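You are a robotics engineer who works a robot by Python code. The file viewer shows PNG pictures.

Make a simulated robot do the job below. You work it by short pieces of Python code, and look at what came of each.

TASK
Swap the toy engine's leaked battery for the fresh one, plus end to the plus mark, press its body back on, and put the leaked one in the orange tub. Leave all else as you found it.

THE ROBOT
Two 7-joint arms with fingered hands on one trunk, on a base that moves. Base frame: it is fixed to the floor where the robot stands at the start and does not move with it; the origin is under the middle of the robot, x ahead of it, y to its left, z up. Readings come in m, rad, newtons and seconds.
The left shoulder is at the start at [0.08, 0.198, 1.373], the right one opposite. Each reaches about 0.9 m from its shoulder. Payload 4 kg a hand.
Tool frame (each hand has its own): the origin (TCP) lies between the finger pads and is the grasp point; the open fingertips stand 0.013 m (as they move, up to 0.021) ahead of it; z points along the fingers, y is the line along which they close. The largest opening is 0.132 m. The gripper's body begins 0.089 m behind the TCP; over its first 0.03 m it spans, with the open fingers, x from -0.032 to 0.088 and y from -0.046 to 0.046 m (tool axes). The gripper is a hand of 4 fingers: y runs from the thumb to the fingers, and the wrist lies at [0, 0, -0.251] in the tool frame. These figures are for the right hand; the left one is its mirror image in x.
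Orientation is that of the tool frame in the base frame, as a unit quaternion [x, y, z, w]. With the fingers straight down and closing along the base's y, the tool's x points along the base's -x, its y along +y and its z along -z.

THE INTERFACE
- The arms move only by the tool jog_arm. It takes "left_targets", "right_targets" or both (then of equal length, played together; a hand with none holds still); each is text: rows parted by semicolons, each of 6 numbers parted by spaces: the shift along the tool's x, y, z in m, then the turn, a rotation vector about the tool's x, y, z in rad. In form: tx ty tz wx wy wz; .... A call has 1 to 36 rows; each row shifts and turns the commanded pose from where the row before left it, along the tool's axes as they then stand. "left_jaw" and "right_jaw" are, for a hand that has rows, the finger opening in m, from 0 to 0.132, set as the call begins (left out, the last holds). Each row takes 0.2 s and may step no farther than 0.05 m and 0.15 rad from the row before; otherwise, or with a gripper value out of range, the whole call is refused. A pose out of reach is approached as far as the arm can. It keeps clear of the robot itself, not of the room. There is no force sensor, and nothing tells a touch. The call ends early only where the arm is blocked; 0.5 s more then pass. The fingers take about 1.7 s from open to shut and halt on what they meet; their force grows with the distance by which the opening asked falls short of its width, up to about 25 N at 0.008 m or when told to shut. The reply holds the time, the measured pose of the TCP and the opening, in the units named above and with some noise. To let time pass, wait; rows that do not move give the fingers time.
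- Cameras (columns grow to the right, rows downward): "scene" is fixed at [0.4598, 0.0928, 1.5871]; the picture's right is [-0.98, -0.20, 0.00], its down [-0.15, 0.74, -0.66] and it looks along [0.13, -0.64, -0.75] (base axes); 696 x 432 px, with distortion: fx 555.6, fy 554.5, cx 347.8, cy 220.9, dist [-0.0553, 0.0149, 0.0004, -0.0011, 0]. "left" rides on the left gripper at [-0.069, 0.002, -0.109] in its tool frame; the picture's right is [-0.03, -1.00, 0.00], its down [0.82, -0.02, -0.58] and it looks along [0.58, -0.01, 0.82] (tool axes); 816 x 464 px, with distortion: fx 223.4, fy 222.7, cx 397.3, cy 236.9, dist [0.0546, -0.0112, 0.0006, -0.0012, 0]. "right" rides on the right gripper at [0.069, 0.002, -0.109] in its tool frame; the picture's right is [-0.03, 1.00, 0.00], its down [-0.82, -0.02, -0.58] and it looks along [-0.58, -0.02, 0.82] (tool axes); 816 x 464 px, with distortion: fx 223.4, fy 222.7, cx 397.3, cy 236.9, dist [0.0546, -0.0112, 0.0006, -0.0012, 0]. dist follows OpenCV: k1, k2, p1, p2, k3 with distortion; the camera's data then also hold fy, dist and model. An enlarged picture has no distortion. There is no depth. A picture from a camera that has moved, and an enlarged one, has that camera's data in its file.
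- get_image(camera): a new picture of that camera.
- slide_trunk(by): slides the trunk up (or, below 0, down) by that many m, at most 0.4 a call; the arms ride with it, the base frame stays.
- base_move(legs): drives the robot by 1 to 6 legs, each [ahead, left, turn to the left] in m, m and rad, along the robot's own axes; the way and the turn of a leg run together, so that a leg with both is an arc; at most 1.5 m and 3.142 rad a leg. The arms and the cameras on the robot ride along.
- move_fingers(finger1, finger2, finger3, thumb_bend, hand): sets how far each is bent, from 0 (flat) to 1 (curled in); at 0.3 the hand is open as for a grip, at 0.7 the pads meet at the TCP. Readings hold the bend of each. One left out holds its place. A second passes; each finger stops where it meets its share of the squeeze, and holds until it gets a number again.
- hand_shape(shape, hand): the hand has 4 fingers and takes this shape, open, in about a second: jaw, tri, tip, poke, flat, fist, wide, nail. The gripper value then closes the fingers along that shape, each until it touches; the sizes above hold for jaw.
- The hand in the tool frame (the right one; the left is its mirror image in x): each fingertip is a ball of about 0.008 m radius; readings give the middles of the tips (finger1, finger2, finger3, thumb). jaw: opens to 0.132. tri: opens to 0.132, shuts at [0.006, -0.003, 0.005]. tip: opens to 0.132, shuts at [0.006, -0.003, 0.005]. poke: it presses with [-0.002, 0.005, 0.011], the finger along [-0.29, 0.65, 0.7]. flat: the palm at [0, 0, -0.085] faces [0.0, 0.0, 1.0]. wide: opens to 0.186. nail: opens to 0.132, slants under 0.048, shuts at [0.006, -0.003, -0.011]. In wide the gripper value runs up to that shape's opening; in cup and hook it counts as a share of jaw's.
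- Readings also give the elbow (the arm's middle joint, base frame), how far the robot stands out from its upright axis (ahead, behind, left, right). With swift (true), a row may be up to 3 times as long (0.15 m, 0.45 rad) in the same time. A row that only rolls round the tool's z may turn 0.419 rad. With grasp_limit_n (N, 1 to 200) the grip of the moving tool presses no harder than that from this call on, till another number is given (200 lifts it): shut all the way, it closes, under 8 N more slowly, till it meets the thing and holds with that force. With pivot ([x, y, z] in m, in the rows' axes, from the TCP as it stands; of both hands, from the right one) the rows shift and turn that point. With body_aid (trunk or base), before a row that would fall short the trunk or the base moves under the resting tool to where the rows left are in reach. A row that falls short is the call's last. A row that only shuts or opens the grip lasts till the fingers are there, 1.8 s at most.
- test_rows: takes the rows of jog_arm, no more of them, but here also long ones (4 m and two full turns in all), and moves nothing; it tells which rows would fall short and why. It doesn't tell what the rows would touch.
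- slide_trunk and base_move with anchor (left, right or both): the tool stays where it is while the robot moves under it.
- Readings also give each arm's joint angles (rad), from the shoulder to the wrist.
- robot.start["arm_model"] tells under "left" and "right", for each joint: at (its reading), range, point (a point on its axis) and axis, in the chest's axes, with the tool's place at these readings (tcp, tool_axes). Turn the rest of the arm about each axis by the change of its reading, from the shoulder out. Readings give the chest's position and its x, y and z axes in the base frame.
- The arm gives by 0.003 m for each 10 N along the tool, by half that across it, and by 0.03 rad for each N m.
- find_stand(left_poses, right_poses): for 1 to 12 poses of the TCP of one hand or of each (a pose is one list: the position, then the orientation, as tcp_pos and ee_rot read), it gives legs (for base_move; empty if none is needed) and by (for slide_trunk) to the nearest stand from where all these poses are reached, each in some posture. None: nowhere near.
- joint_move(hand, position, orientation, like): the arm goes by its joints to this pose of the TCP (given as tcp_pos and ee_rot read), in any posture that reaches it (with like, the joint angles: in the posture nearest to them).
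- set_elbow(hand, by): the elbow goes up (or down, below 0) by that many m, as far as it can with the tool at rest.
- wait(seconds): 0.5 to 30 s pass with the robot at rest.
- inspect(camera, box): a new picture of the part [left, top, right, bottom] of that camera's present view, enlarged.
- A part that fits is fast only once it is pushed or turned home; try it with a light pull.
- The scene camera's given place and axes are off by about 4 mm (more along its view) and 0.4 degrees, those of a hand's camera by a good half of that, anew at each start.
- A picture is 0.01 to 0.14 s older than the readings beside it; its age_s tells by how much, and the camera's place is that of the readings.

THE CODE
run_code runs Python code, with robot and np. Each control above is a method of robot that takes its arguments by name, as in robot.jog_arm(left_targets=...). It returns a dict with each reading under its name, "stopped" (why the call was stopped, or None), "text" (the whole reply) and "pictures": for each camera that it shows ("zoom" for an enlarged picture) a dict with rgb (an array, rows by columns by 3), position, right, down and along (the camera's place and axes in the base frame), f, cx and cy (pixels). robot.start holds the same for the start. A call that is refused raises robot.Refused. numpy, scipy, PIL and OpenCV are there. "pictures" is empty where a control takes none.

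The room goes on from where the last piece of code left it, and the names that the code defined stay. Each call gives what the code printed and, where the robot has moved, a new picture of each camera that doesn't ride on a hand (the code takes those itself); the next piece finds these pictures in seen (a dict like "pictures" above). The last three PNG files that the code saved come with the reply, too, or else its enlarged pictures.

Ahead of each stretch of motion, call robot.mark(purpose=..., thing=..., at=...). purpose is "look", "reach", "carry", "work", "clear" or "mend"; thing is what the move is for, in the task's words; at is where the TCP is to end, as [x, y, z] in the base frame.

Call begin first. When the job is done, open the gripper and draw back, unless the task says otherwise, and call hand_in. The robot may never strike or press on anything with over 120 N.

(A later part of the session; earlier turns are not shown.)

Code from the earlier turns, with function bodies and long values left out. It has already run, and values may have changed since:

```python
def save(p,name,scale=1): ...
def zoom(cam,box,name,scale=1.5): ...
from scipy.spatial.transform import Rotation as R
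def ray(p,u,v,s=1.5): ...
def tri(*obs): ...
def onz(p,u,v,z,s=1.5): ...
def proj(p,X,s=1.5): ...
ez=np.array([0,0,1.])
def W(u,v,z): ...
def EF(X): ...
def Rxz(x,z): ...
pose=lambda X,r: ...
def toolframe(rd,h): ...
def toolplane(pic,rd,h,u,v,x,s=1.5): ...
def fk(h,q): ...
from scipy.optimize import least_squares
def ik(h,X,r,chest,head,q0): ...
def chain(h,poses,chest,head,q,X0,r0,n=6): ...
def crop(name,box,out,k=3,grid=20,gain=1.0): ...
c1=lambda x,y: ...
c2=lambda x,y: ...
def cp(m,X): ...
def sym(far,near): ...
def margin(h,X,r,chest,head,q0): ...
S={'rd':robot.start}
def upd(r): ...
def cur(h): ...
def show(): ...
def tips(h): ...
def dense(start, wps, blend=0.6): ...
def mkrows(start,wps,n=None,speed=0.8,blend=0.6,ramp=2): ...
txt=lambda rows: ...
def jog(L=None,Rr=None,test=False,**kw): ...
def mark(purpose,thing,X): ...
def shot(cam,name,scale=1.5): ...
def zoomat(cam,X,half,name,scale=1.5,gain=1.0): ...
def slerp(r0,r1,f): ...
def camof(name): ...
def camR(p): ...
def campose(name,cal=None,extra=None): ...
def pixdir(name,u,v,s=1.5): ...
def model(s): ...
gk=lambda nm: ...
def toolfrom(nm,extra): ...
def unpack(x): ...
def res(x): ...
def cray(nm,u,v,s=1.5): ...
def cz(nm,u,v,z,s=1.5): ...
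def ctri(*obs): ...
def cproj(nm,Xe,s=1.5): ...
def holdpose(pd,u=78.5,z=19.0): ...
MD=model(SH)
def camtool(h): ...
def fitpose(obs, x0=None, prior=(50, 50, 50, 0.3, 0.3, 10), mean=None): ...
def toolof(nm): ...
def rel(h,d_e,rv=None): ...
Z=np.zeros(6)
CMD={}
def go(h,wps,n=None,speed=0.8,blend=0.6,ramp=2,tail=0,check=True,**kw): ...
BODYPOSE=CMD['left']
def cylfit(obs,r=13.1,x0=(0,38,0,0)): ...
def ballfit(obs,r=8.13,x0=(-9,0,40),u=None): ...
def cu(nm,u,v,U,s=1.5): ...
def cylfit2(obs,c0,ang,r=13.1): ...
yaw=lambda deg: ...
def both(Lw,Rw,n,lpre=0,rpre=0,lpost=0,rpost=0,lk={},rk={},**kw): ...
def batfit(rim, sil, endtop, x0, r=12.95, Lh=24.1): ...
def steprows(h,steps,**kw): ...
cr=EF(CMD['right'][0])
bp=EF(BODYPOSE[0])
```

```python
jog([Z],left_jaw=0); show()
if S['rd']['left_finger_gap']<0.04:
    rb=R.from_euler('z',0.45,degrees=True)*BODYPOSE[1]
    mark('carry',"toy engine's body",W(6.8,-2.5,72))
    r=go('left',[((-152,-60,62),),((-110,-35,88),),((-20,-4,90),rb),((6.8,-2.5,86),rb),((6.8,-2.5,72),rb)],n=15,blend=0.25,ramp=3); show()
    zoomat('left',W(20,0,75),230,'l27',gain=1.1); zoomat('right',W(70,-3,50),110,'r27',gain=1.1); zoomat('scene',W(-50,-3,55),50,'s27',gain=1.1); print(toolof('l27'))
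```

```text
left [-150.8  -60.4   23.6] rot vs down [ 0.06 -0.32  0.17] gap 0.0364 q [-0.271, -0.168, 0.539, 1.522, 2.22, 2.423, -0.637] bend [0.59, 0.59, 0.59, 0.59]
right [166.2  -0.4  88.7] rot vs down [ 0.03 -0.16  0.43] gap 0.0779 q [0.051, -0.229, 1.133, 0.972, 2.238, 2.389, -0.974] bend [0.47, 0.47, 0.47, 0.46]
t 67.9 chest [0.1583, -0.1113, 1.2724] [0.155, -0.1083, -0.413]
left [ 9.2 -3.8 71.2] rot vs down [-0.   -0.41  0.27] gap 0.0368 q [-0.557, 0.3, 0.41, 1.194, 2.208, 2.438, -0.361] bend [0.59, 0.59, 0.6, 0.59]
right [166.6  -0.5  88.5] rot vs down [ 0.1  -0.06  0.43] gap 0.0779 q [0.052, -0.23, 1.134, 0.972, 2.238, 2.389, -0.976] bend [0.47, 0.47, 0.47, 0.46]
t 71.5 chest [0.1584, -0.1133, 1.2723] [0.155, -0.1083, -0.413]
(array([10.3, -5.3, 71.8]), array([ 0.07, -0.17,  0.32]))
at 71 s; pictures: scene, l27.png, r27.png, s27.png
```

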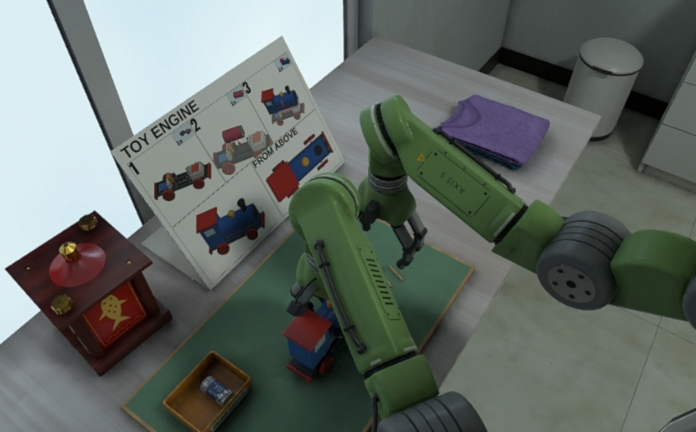

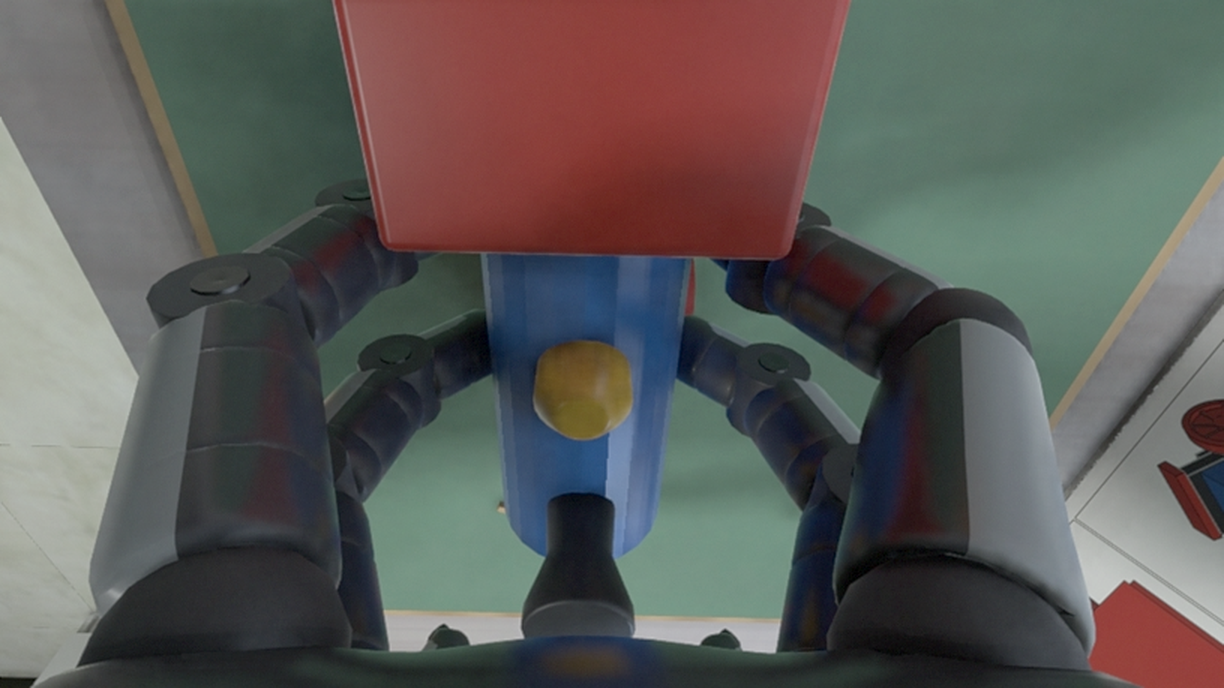

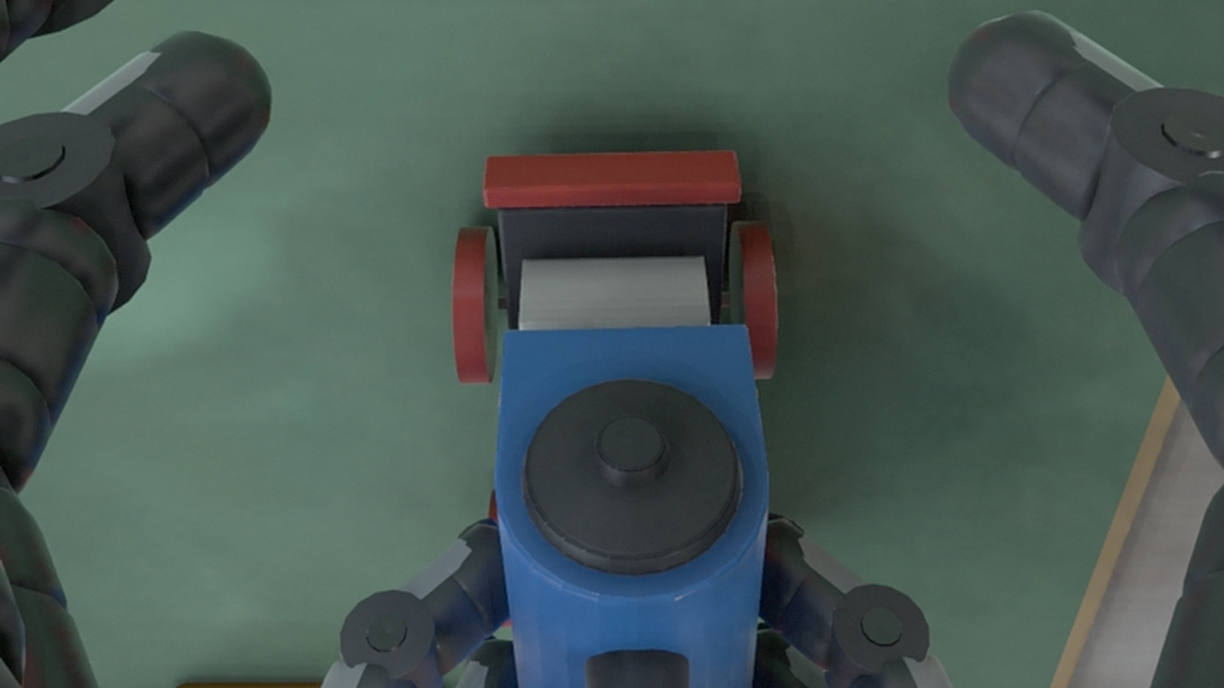

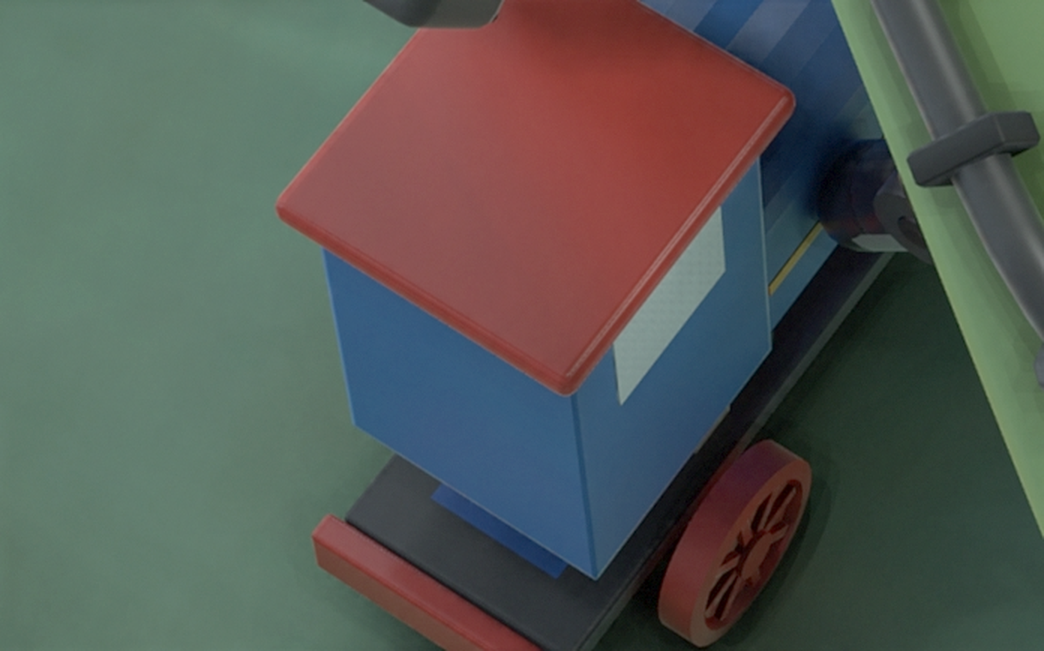

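```python
for k,uv,z in [('cabRN',(527,532),25.3),('cabRF',(286,375),25.3),('cabFN',(708,301),25.3),('deckRF',(283,395),25.0),('rbtF2',(250,412),24.3)]:
    MD[k]=tuple(cz('e1',*uv,z)); print(k,np.round(MD[k],1))
MD['whR2']=tuple(cz('e1',707,437,17.4)); print(MD['whR2'])
MD['knob2']=tuple(cu('r7',617,406,78.7)); print(MD['knob2'],cu('r5a',602,352,78.7),cu('r6',621,398,78.7))
MD.update(blF=(64.4,17.2,25),blN=(64.4,-17.2,25))
def relfit(chs,bods,d0=(0,0,22,0)):
    cams=sorted({o[0] for o in chs}); D={o:pixdir(o[0],o[2],o[3]) for o in chs+bods}; C={c:campose(c) for c in cams}
    def f(x):
        out=[]; dl=x[:6]
        for i,c in enumerate(cams):
            p_=x[6+4*i:10+4*i]; Rz=R.from_euler('z',p_[3],degrees=True); o,r=C[c]
            for ob in chs+bods:
                if ob[0]!=c: continue
                pt=np.array(MD[ob[1]],float)
                if ob in bods: pt=R.from_rotvec(np.radians(dl[3:])).apply(pt-[0,0,25])+[0,0,25]+dl[:3]
                cc=r.inv().apply(W(*(Rz.apply(pt)+p_[:3]))-o)*1000; d=D[ob]; out+=list((cc[:2]-d[:2]*cc[2]/d[2])/0.25)
            out+=[p_[2]/1.5,(p_[3]-0.45)/0.2]
        return np.r_[out,dl[3]/0.5,dl[4]/0.5]
    s=least_squares(f,np.r_[d0[:3],0,0,d0[3],np.tile([-1,-2.5,0,0.45],len(cams))])
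    print('body - chassis',s.x[:6].round(2),'sd',np.sqrt(np.diag(np.linalg.inv(s.jac.T@s.jac)))[:6].round(2),'chassis',s.x[6:].round(1),'rms',round(0.25*np.sqrt((s.fun**2).mean()),2)); return s.x[:6]
dl=relfit([('r27','bbF',487,158),('r27','bbN',736,151),('r27','btF',484,193),('r27','btN',741,187),('r27','blF',522,259),('r27','blN',704,256),('s27','rbtF2',313,537),('s27','whR2',759,552),('s27','deckRF',345,520)],
 [('r27','boF',505,331),('r27','boN',747,324),('s27','cabRN',597,579),('s27','cabRF',353,424),('s27','cabFN',772,349)])
fitpose([('l27','roofFN',383,250),('l27','roofFF',790,261),('l27','dome',582,416)],x0=(0,-3,22,0,0,0),prior=(50,50,50,.1,.1,10)); print(toolof('l27'))
fitpose([('l8','roofFN',402,224),('l8','roofFF',799,237),('l8','dome',594,387)],x0=(0,0,0,0,0,0),prior=(50,50,50,.1,.1,10)); print(toolof('l8'))
```

```text
cabRN [-74.9 -22.2  25.3]
cabRF [-75.1  22.3  25.3]
cabFN [-30.1 -22.3  25.3]
deckRF [-77.8  20.8  25. ]
rbtF2 [-82.4  23.3  24.3]
(np.float64(-44.98664109169101), np.float64(-32.48138795048992), np.float64(17.39999999999997))
(np.float64(78.7), np.float64(1.5903711350492267), np.float64(51.82146507584709)) [78.7     1.3507 54.5351] [78.7     0.7085 52.3104]
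body - chassis [ 1.26 -2.26 24.17  0.44  0.08  0.35] sd [0.35 0.21 0.38 0.37 0.45 0.17] chassis [ 1.3 -2.1 -1.   0.5 -1.7 -3.4  0.9  0.6] rms 0.22
pose [ 0.48 -6.4  24.17 -0.    0.05  0.26] rms mm 0.42
(array([10.3, -5.3, 71.8]), array([ 0.07, -0.17,  0.32]))
pose [-0.44 -2.61 -0.52 -0.    0.04 -0.33] rms mm 0.38
(array([ 8. , -1.4, 48.4]), array([-0.09, -0.29,  0.18]))
at 71 s; pictures: none, as the robot has not moved
```

```python
cl=EF(CMD['left'][0]); rb=R.from_euler('z',-0.3,degrees=True)*CMD['left'][1]
mark('carry',"toy engine's body",W(*(cl+[-1.3,2.2,-13])))
r=go('left',[(cl+[-1.3,2.2,-1.5],rb),(cl+[-1.3,2.2,-13],rb)],n=6,blend=0.02); show()
zoomat('right',W(70,-3,50),110,'r28',gain=1.1); zoomat('scene',W(-50,-3,55),50,'s28',gain=1.1)
```

```text
left [ 7.1 -2.9 58.2] rot vs down [-0.25 -0.38  0.17] gap 0.0368 q [-0.552, 0.307, 0.374, 1.189, 2.25, 2.381, -0.326] bend [0.59, 0.59, 0.6, 0.59]
right [166.6  -0.4  88.5] rot vs down [ 0.1  -0.06  0.43] gap 0.0779 q [0.052, -0.23, 1.134, 0.972, 2.238, 2.389, -0.976] bend [0.47, 0.47, 0.47, 0.46]
t 73.2 chest [0.1585, -0.1133, 1.2723] [0.155, -0.1083, -0.413]
at 73 s; pictures: scene, r28.png, s28.png
```

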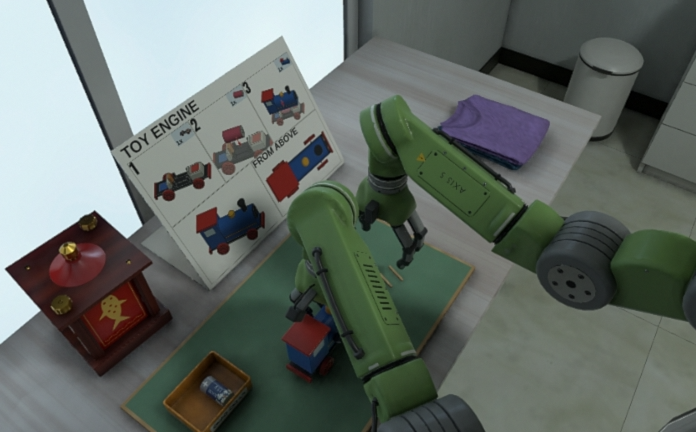

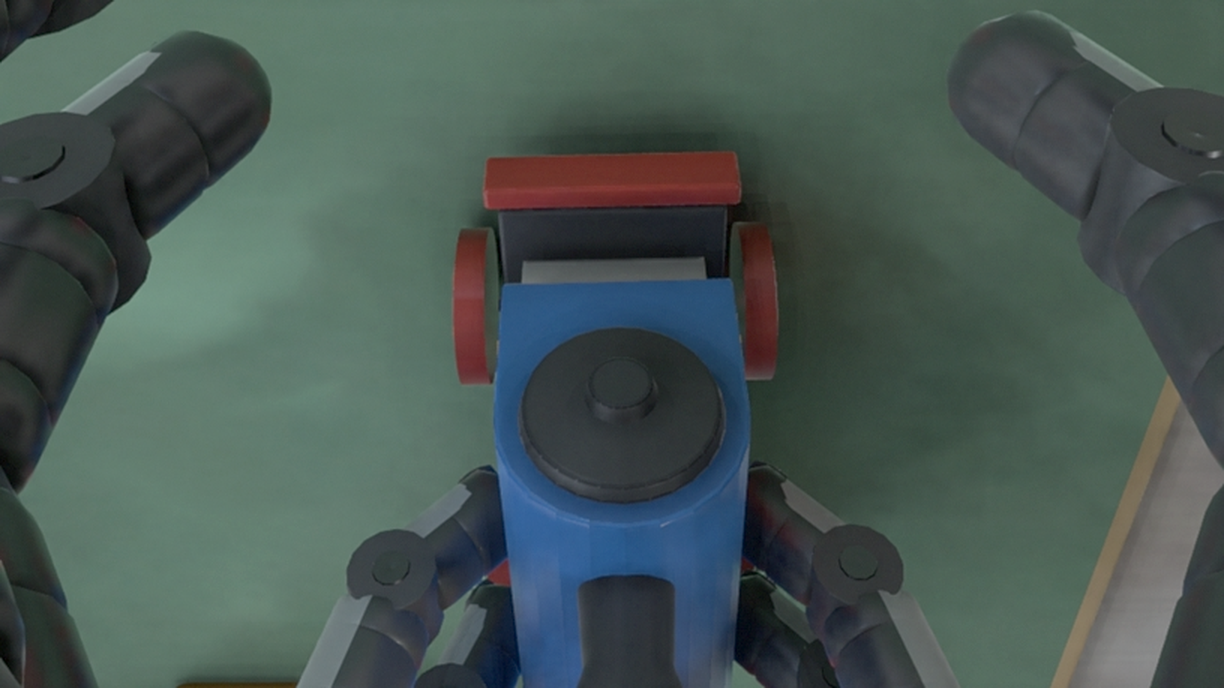

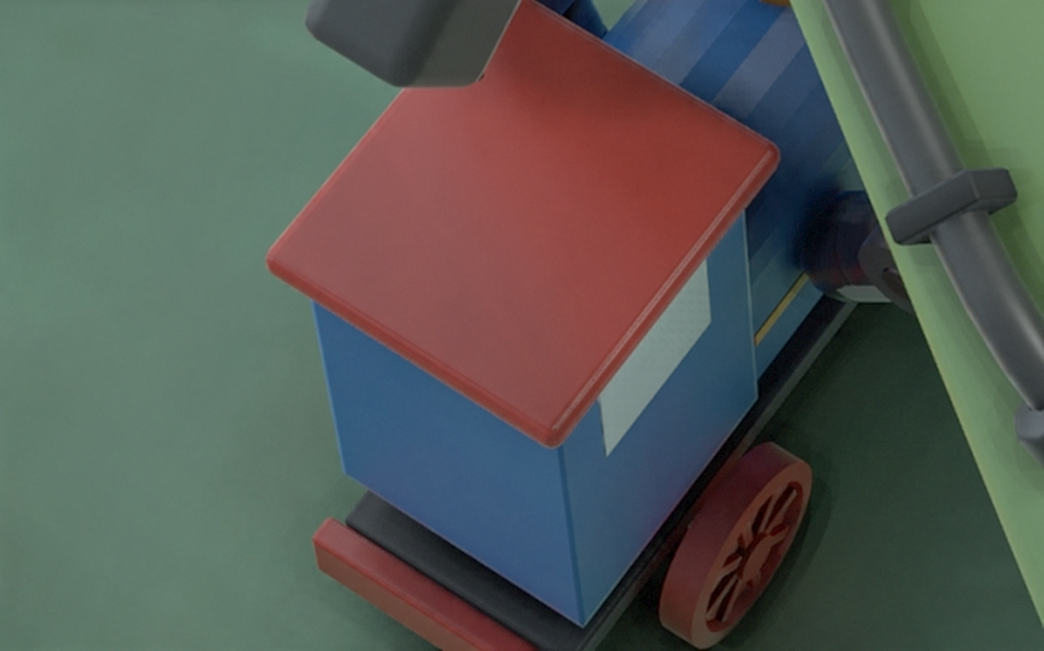

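```python
dl=relfit([('r28','bbF',487,159),('r28','bbN',736,152),('r28','btF',484,194),('r28','btN',741,188),('r28','blF',522,261),('r28','blN',704,258),('s28','rbtF2',313,540),('s28','whR2',759,555),('s28','deckRF',345,523)],
 [('r28','boF',503,285),('r28','boN',732,279),('s28','cabRN',583,628),('s28','cabRF',343,472),('s28','cabFN',758,398)],d0=(0,0,11,0))
if abs(dl[0])<1.5 and abs(dl[1])<1.5 and dl[2]<13:
    h_=dl[2]
    mark('work',"toy engine's body",CMD['left'][0]-ez*h_/1000)
    steprows('left',[(0,-dl[1]*0.7,-2),(0,0,-3.5),(0,0,-3.5),(0,0,-(h_-9)),(0,0,-1.8),(0,0,-1.6),(0,0,-1.4),(0,0,-1.2),(0,0,0)]); show(); print(EF(CMD['left'][0]),S['rd']['left_fingertips'])
    zoomat('right',W(70,-3,50),110,'r29',gain=1.1); zoomat('scene',W(-50,-3,55),50,'s29',gain=1.1); zoomat('left',W(20,0,60),230,'l29',gain=1.1); print(toolof('l29'))
```

```text
body - chassis [-0.69 -0.73 11.04  0.43 -0.01  0.08] sd [0.34 0.21 0.38 0.37 0.45 0.16] chassis [ 1.2 -2.  -0.8  0.5 -2.2 -3.7  1.   0.6] rms 0.2
left [ 8.1 -2.4 46.6] rot vs down [-0.19 -0.29  0.33] gap 0.0373 q [-0.552, 0.328, 0.333, 1.173, 2.293, 2.318, -0.281] bend [0.59, 0.59, 0.6, 0.59]
right [166.4  -1.1  89.1] rot vs down [ 0.03 -0.16  0.43] gap 0.0779 q [0.051, -0.227, 1.131, 0.97, 2.239, 2.388, -0.974] bend [0.47, 0.47, 0.47, 0.46]
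t 75.1 chest [0.1581, -0.1119, 1.2724] [0.155, -0.1082, -0.413]
[ 5.5     0.2142 41.9582] [[-0.0184, 0.0262, 0.0056], [0.0185, 0.0266, 0.0052], [0.0186, -0.0253, 0.0061], [-0.0179, -0.0252, 0.0037]]
(array([ 9. , -2.3, 48.1]), array([-0.12, -0.14,  0.25]))
at 75 s; pictures: scene, r29.png, s29.png, l29.png
```

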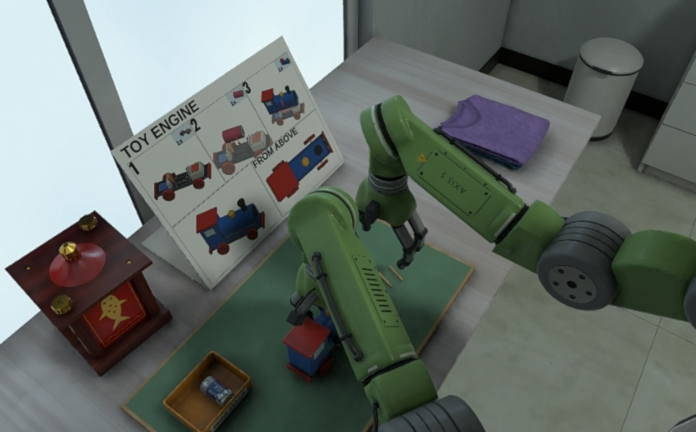

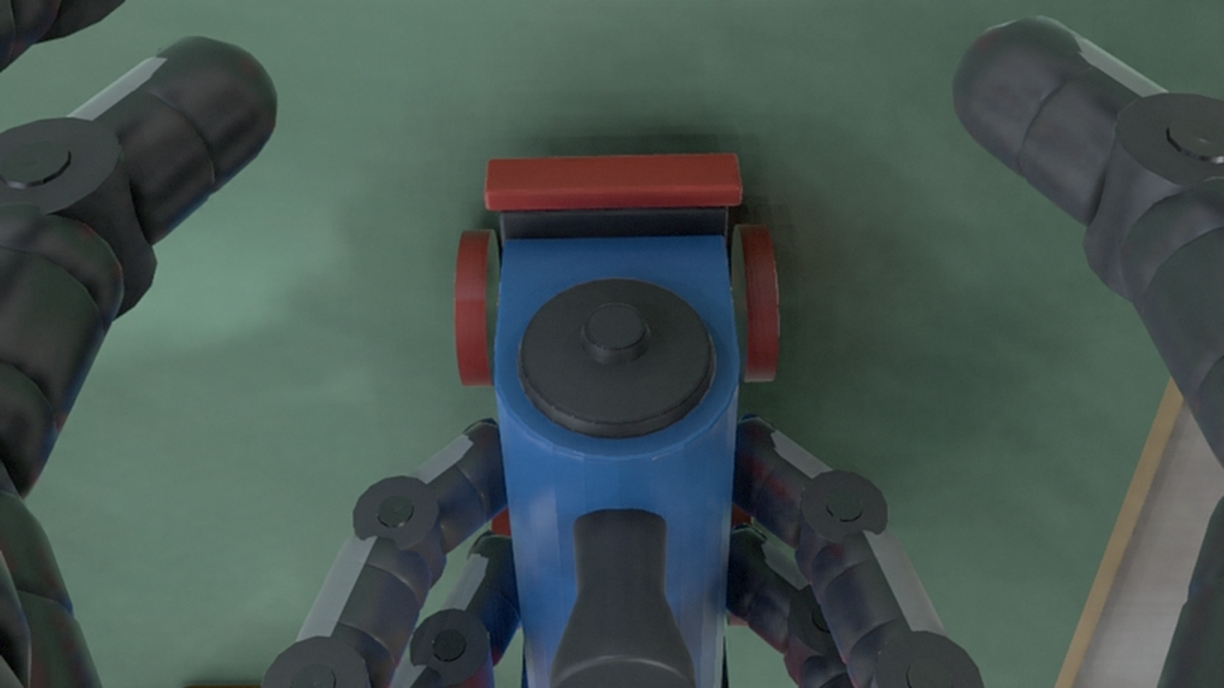

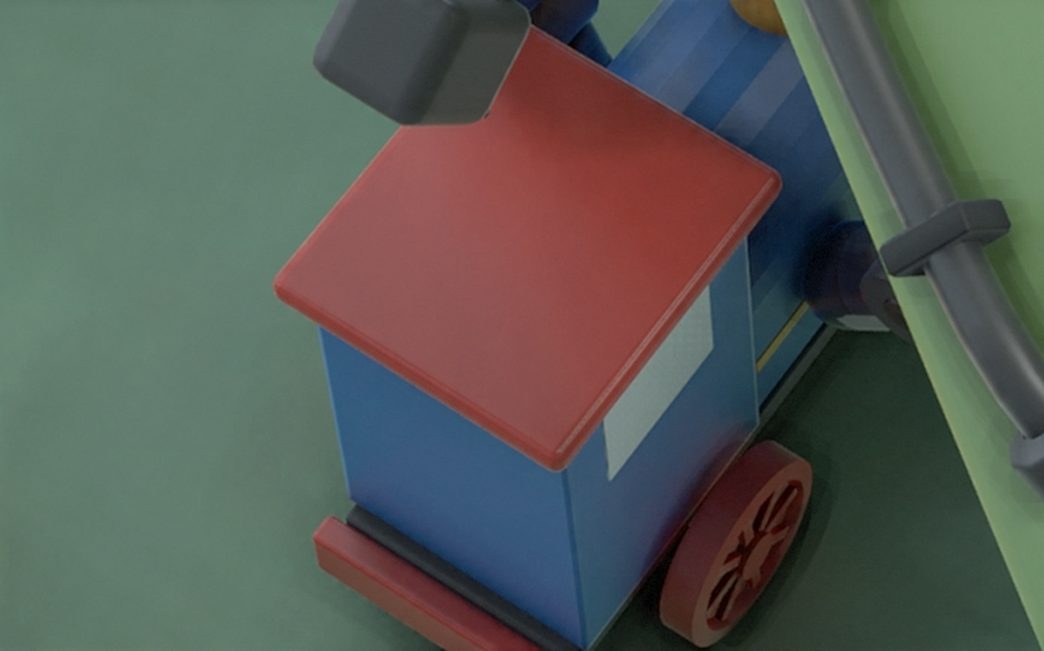

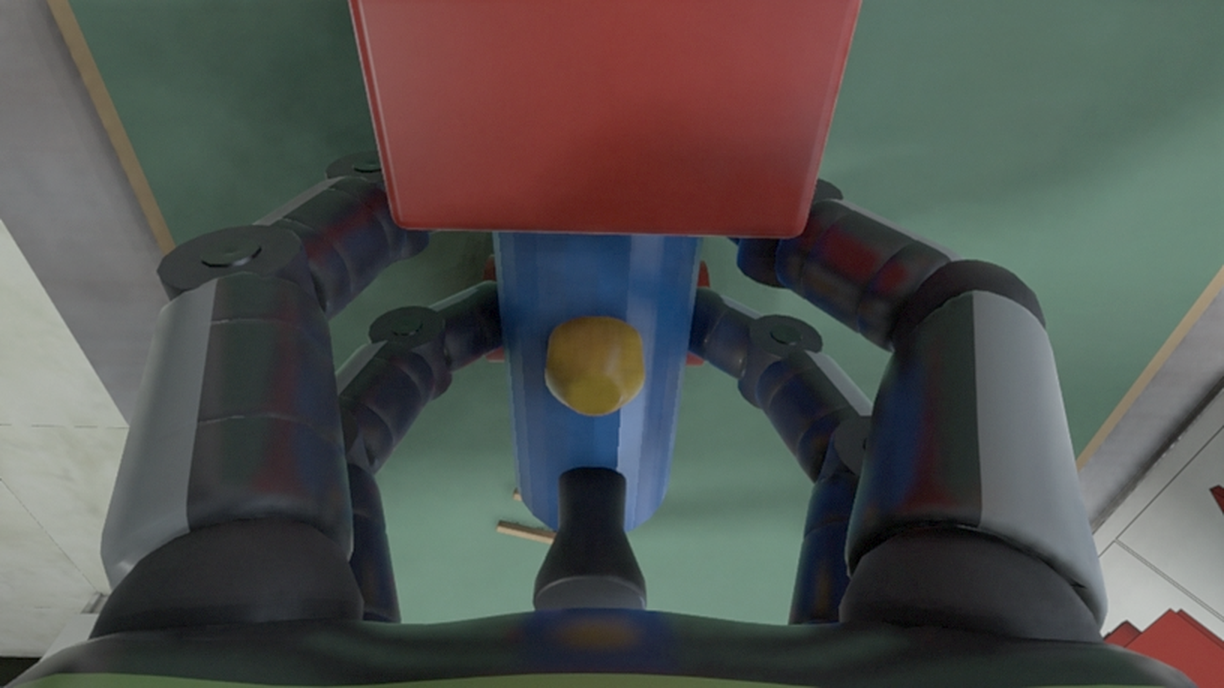

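```python
dl=relfit([('r29','bbF',488,161),('r29','bbN',737,154),('r29','btF',485,196),('r29','btN',742,190),('s29','rbtF2',313,538),('s29','whR2',759,554),('s29','deckRF',346,521)],
 [('r29','boF',506,240),('r29','boN',724,235),('s29','cabRF',350,499),('s29','cabFN',759,424)],d0=(0,0,0,0))
mark('work',"toy engine's body",CMD['left'][0]+ez*0.011)
steprows('left',[(0,0,2.5),(0,0,3),(0,0,3),(0,0,2.5)]); show()
zoomat('right',W(70,-3,50),110,'r30',gain=1.1); zoomat('scene',W(-55,-3,45),50,'s30',gain=1.1)
```

```text
body - chassis [ 0.19 -0.11 -0.14  0.09  0.17 -0.01] sd [0.34 0.23 0.41 0.39 0.48 0.19] chassis [ 0.6 -2.2 -0.3  0.5 -1.7 -3.3  0.4  0.7] rms 0.15
left [ 5.9 -2.4 51.6] rot vs down [-0.06 -0.1   0.17] gap 0.0374 q [-0.55, 0.316, 0.354, 1.182, 2.272, 2.347, -0.305] bend [0.59, 0.59, 0.6, 0.59]
right [166.6  -0.5  88.6] rot vs down [ 0.1  -0.06  0.43] gap 0.0779 q [0.052, -0.23, 1.134, 0.972, 2.238, 2.391, -0.976] bend [0.47, 0.47, 0.47, 0.46]
t 76.3 chest [0.1585, -0.1128, 1.2723] [0.1551, -0.1083, -0.413]
at 76 s; pictures: scene, r30.png, s30.png
```

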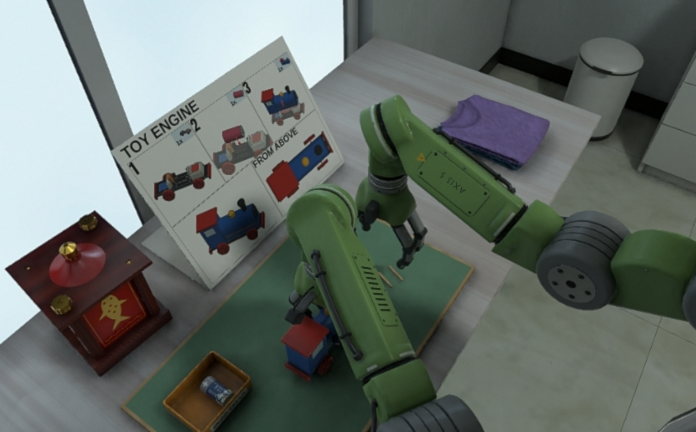

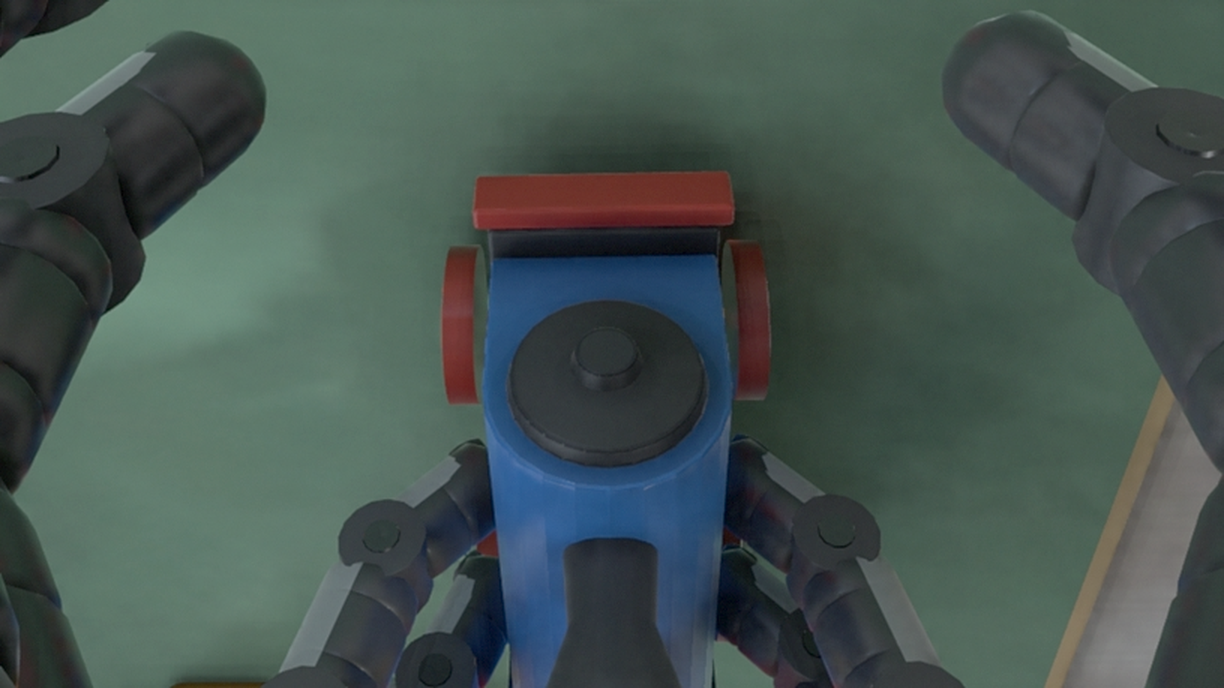

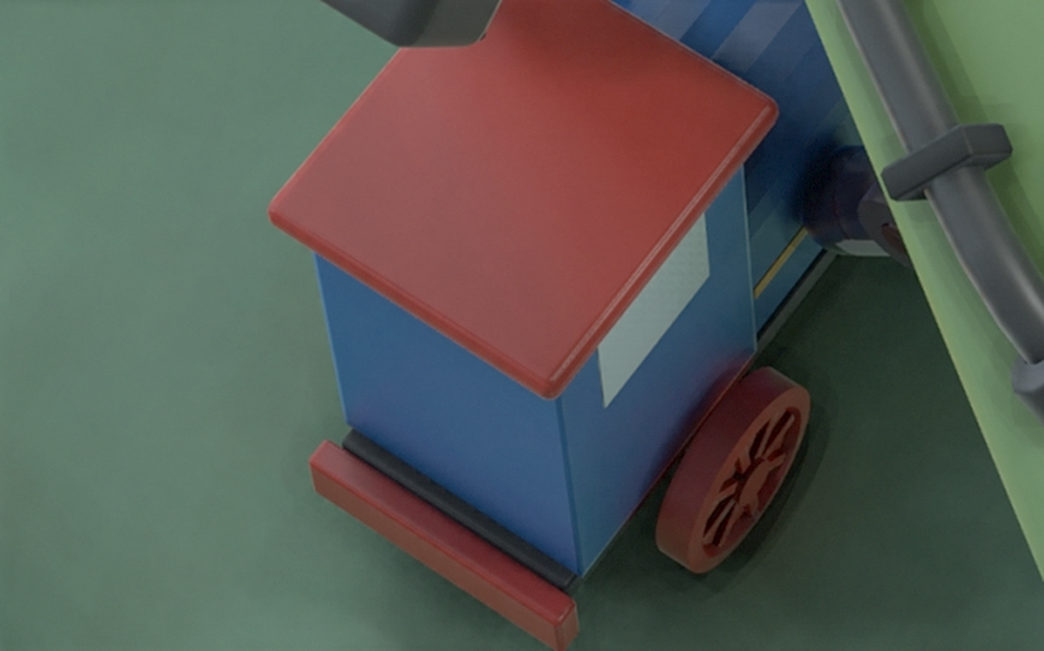

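```python
mark('clear',"toy engine",W(6,-2,190))
steprows('left',[(0,0,-2),(0,0,-2),(0,0,-1)])
steprows('left',[(0,0,0),(0,0,0),(0,0,0),(0,0,0),(0,0,8),(0,0,16),(0,0,16),(0,0,10)],left_jaw=0.10)
upd(robot.slide_trunk(by=0.10)); show()
shot('left','l31'); zoomat('right',W(0,-3,50),110,'r31',gain=1.1); zoomat('scene',W(-110,30,30),110,'s31',gain=1.1)
```

```text
left [  7.6  -2.7 198.3] rot vs down [-0.13 -0.19  0.17] gap 0.0992 q [-0.553, 0.257, 0.576, 1.121, 2.126, 2.548, -0.45] bend [0.4, 0.4, 0.4, 0.41]
right [168.1  -1.5 187.4] rot vs down [ 0.1  -0.06  0.43] gap 0.0779 q [0.052, -0.237, 1.155, 0.96, 2.234, 2.395, -0.979] bend [0.47, 0.47, 0.47, 0.46]
t 82.2 chest [0.159, -0.1133, 1.3697] [0.155, -0.1083, -0.413]
at 82 s; pictures: scene, l31.png, r31.png, s31.png
```

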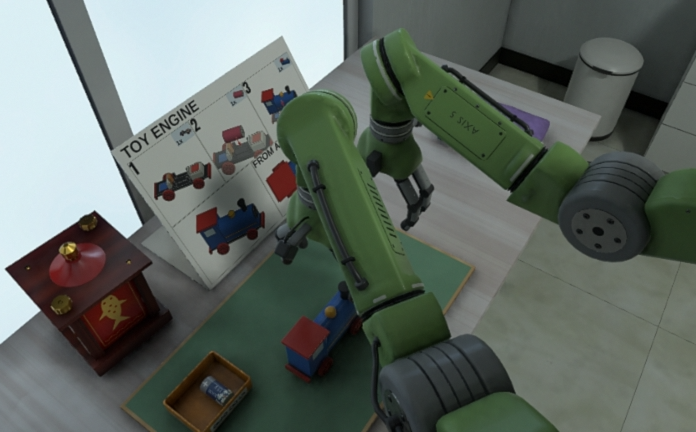

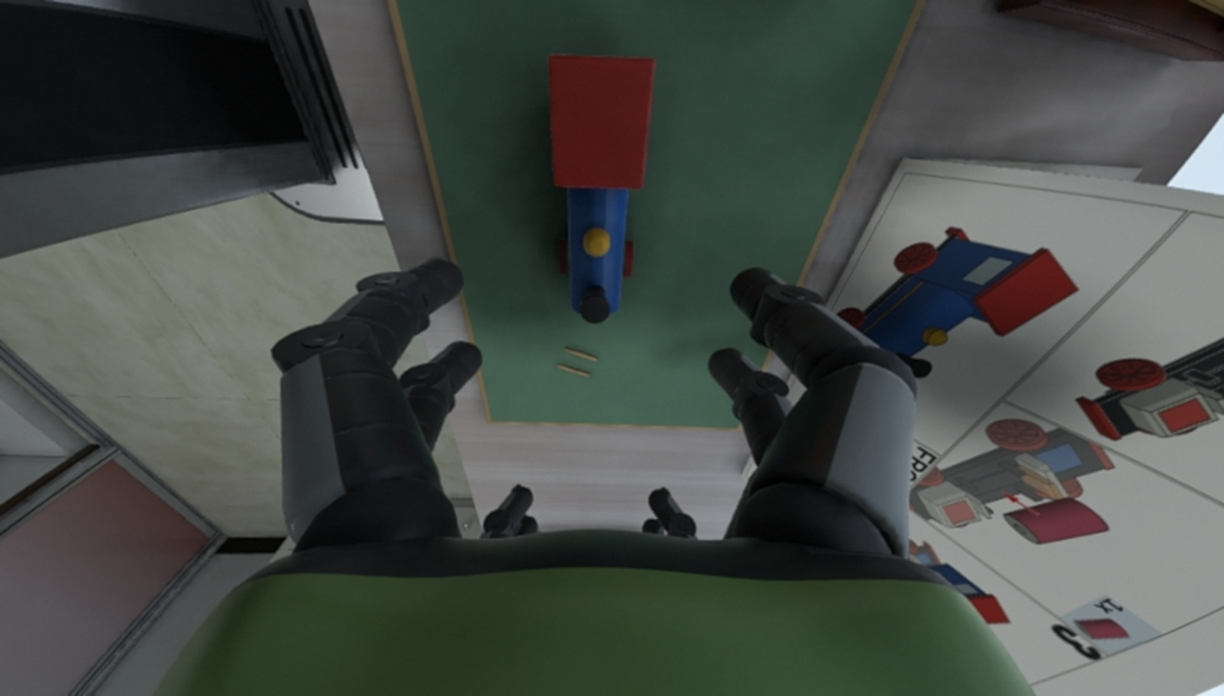

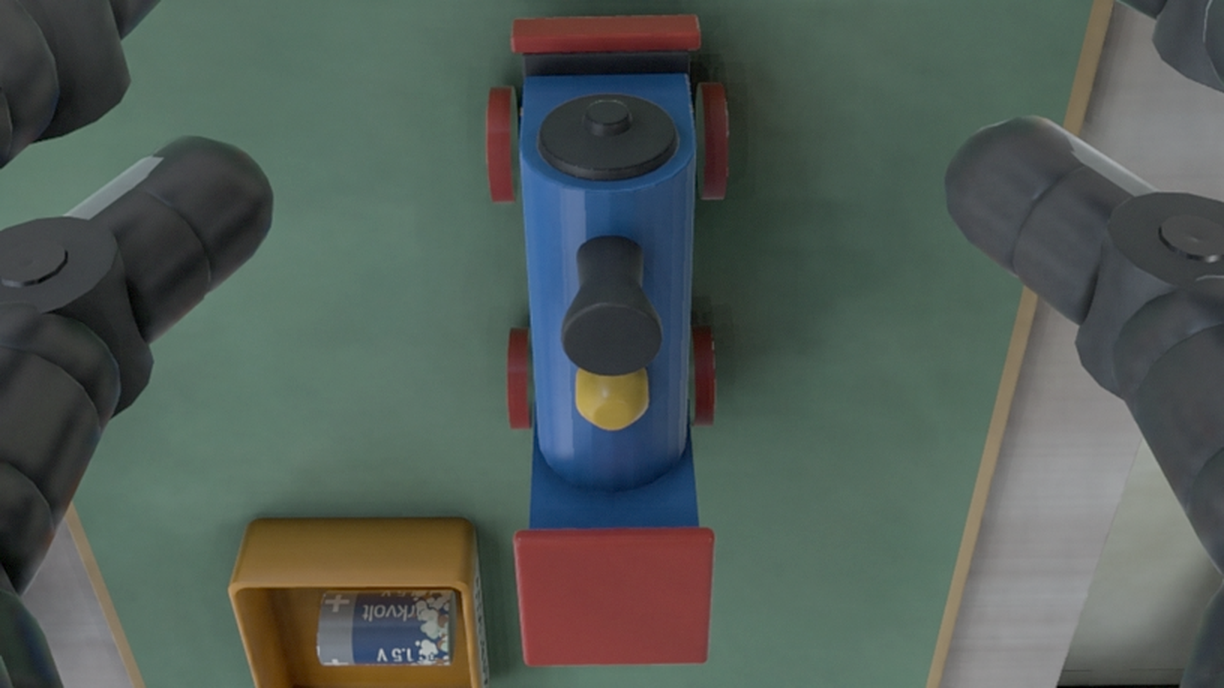

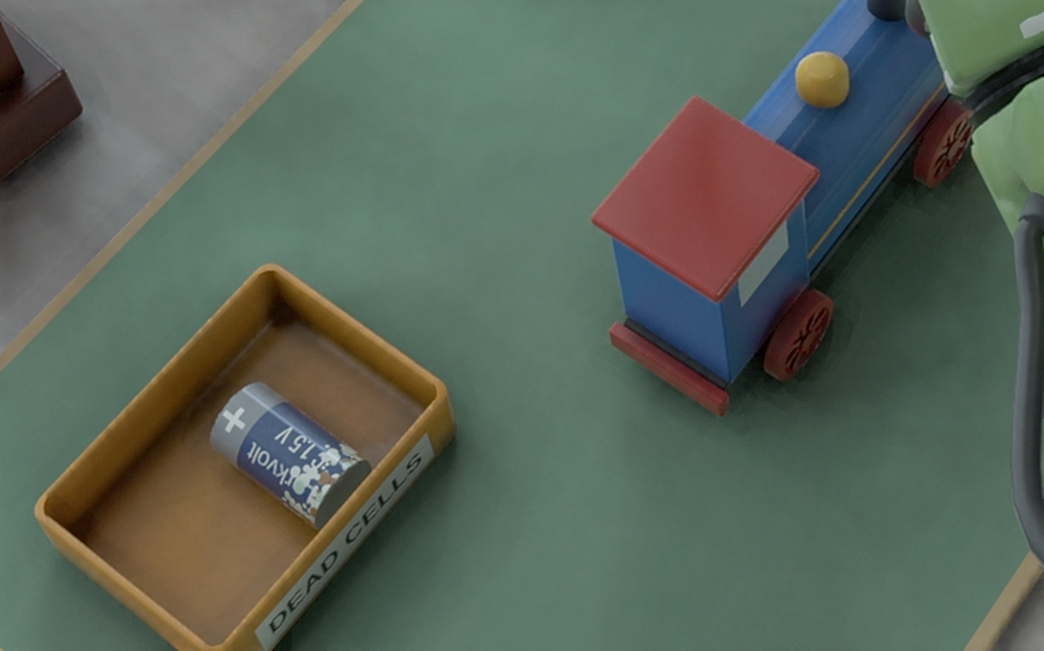

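Request:
hand_in()

```text
Handed in.
```

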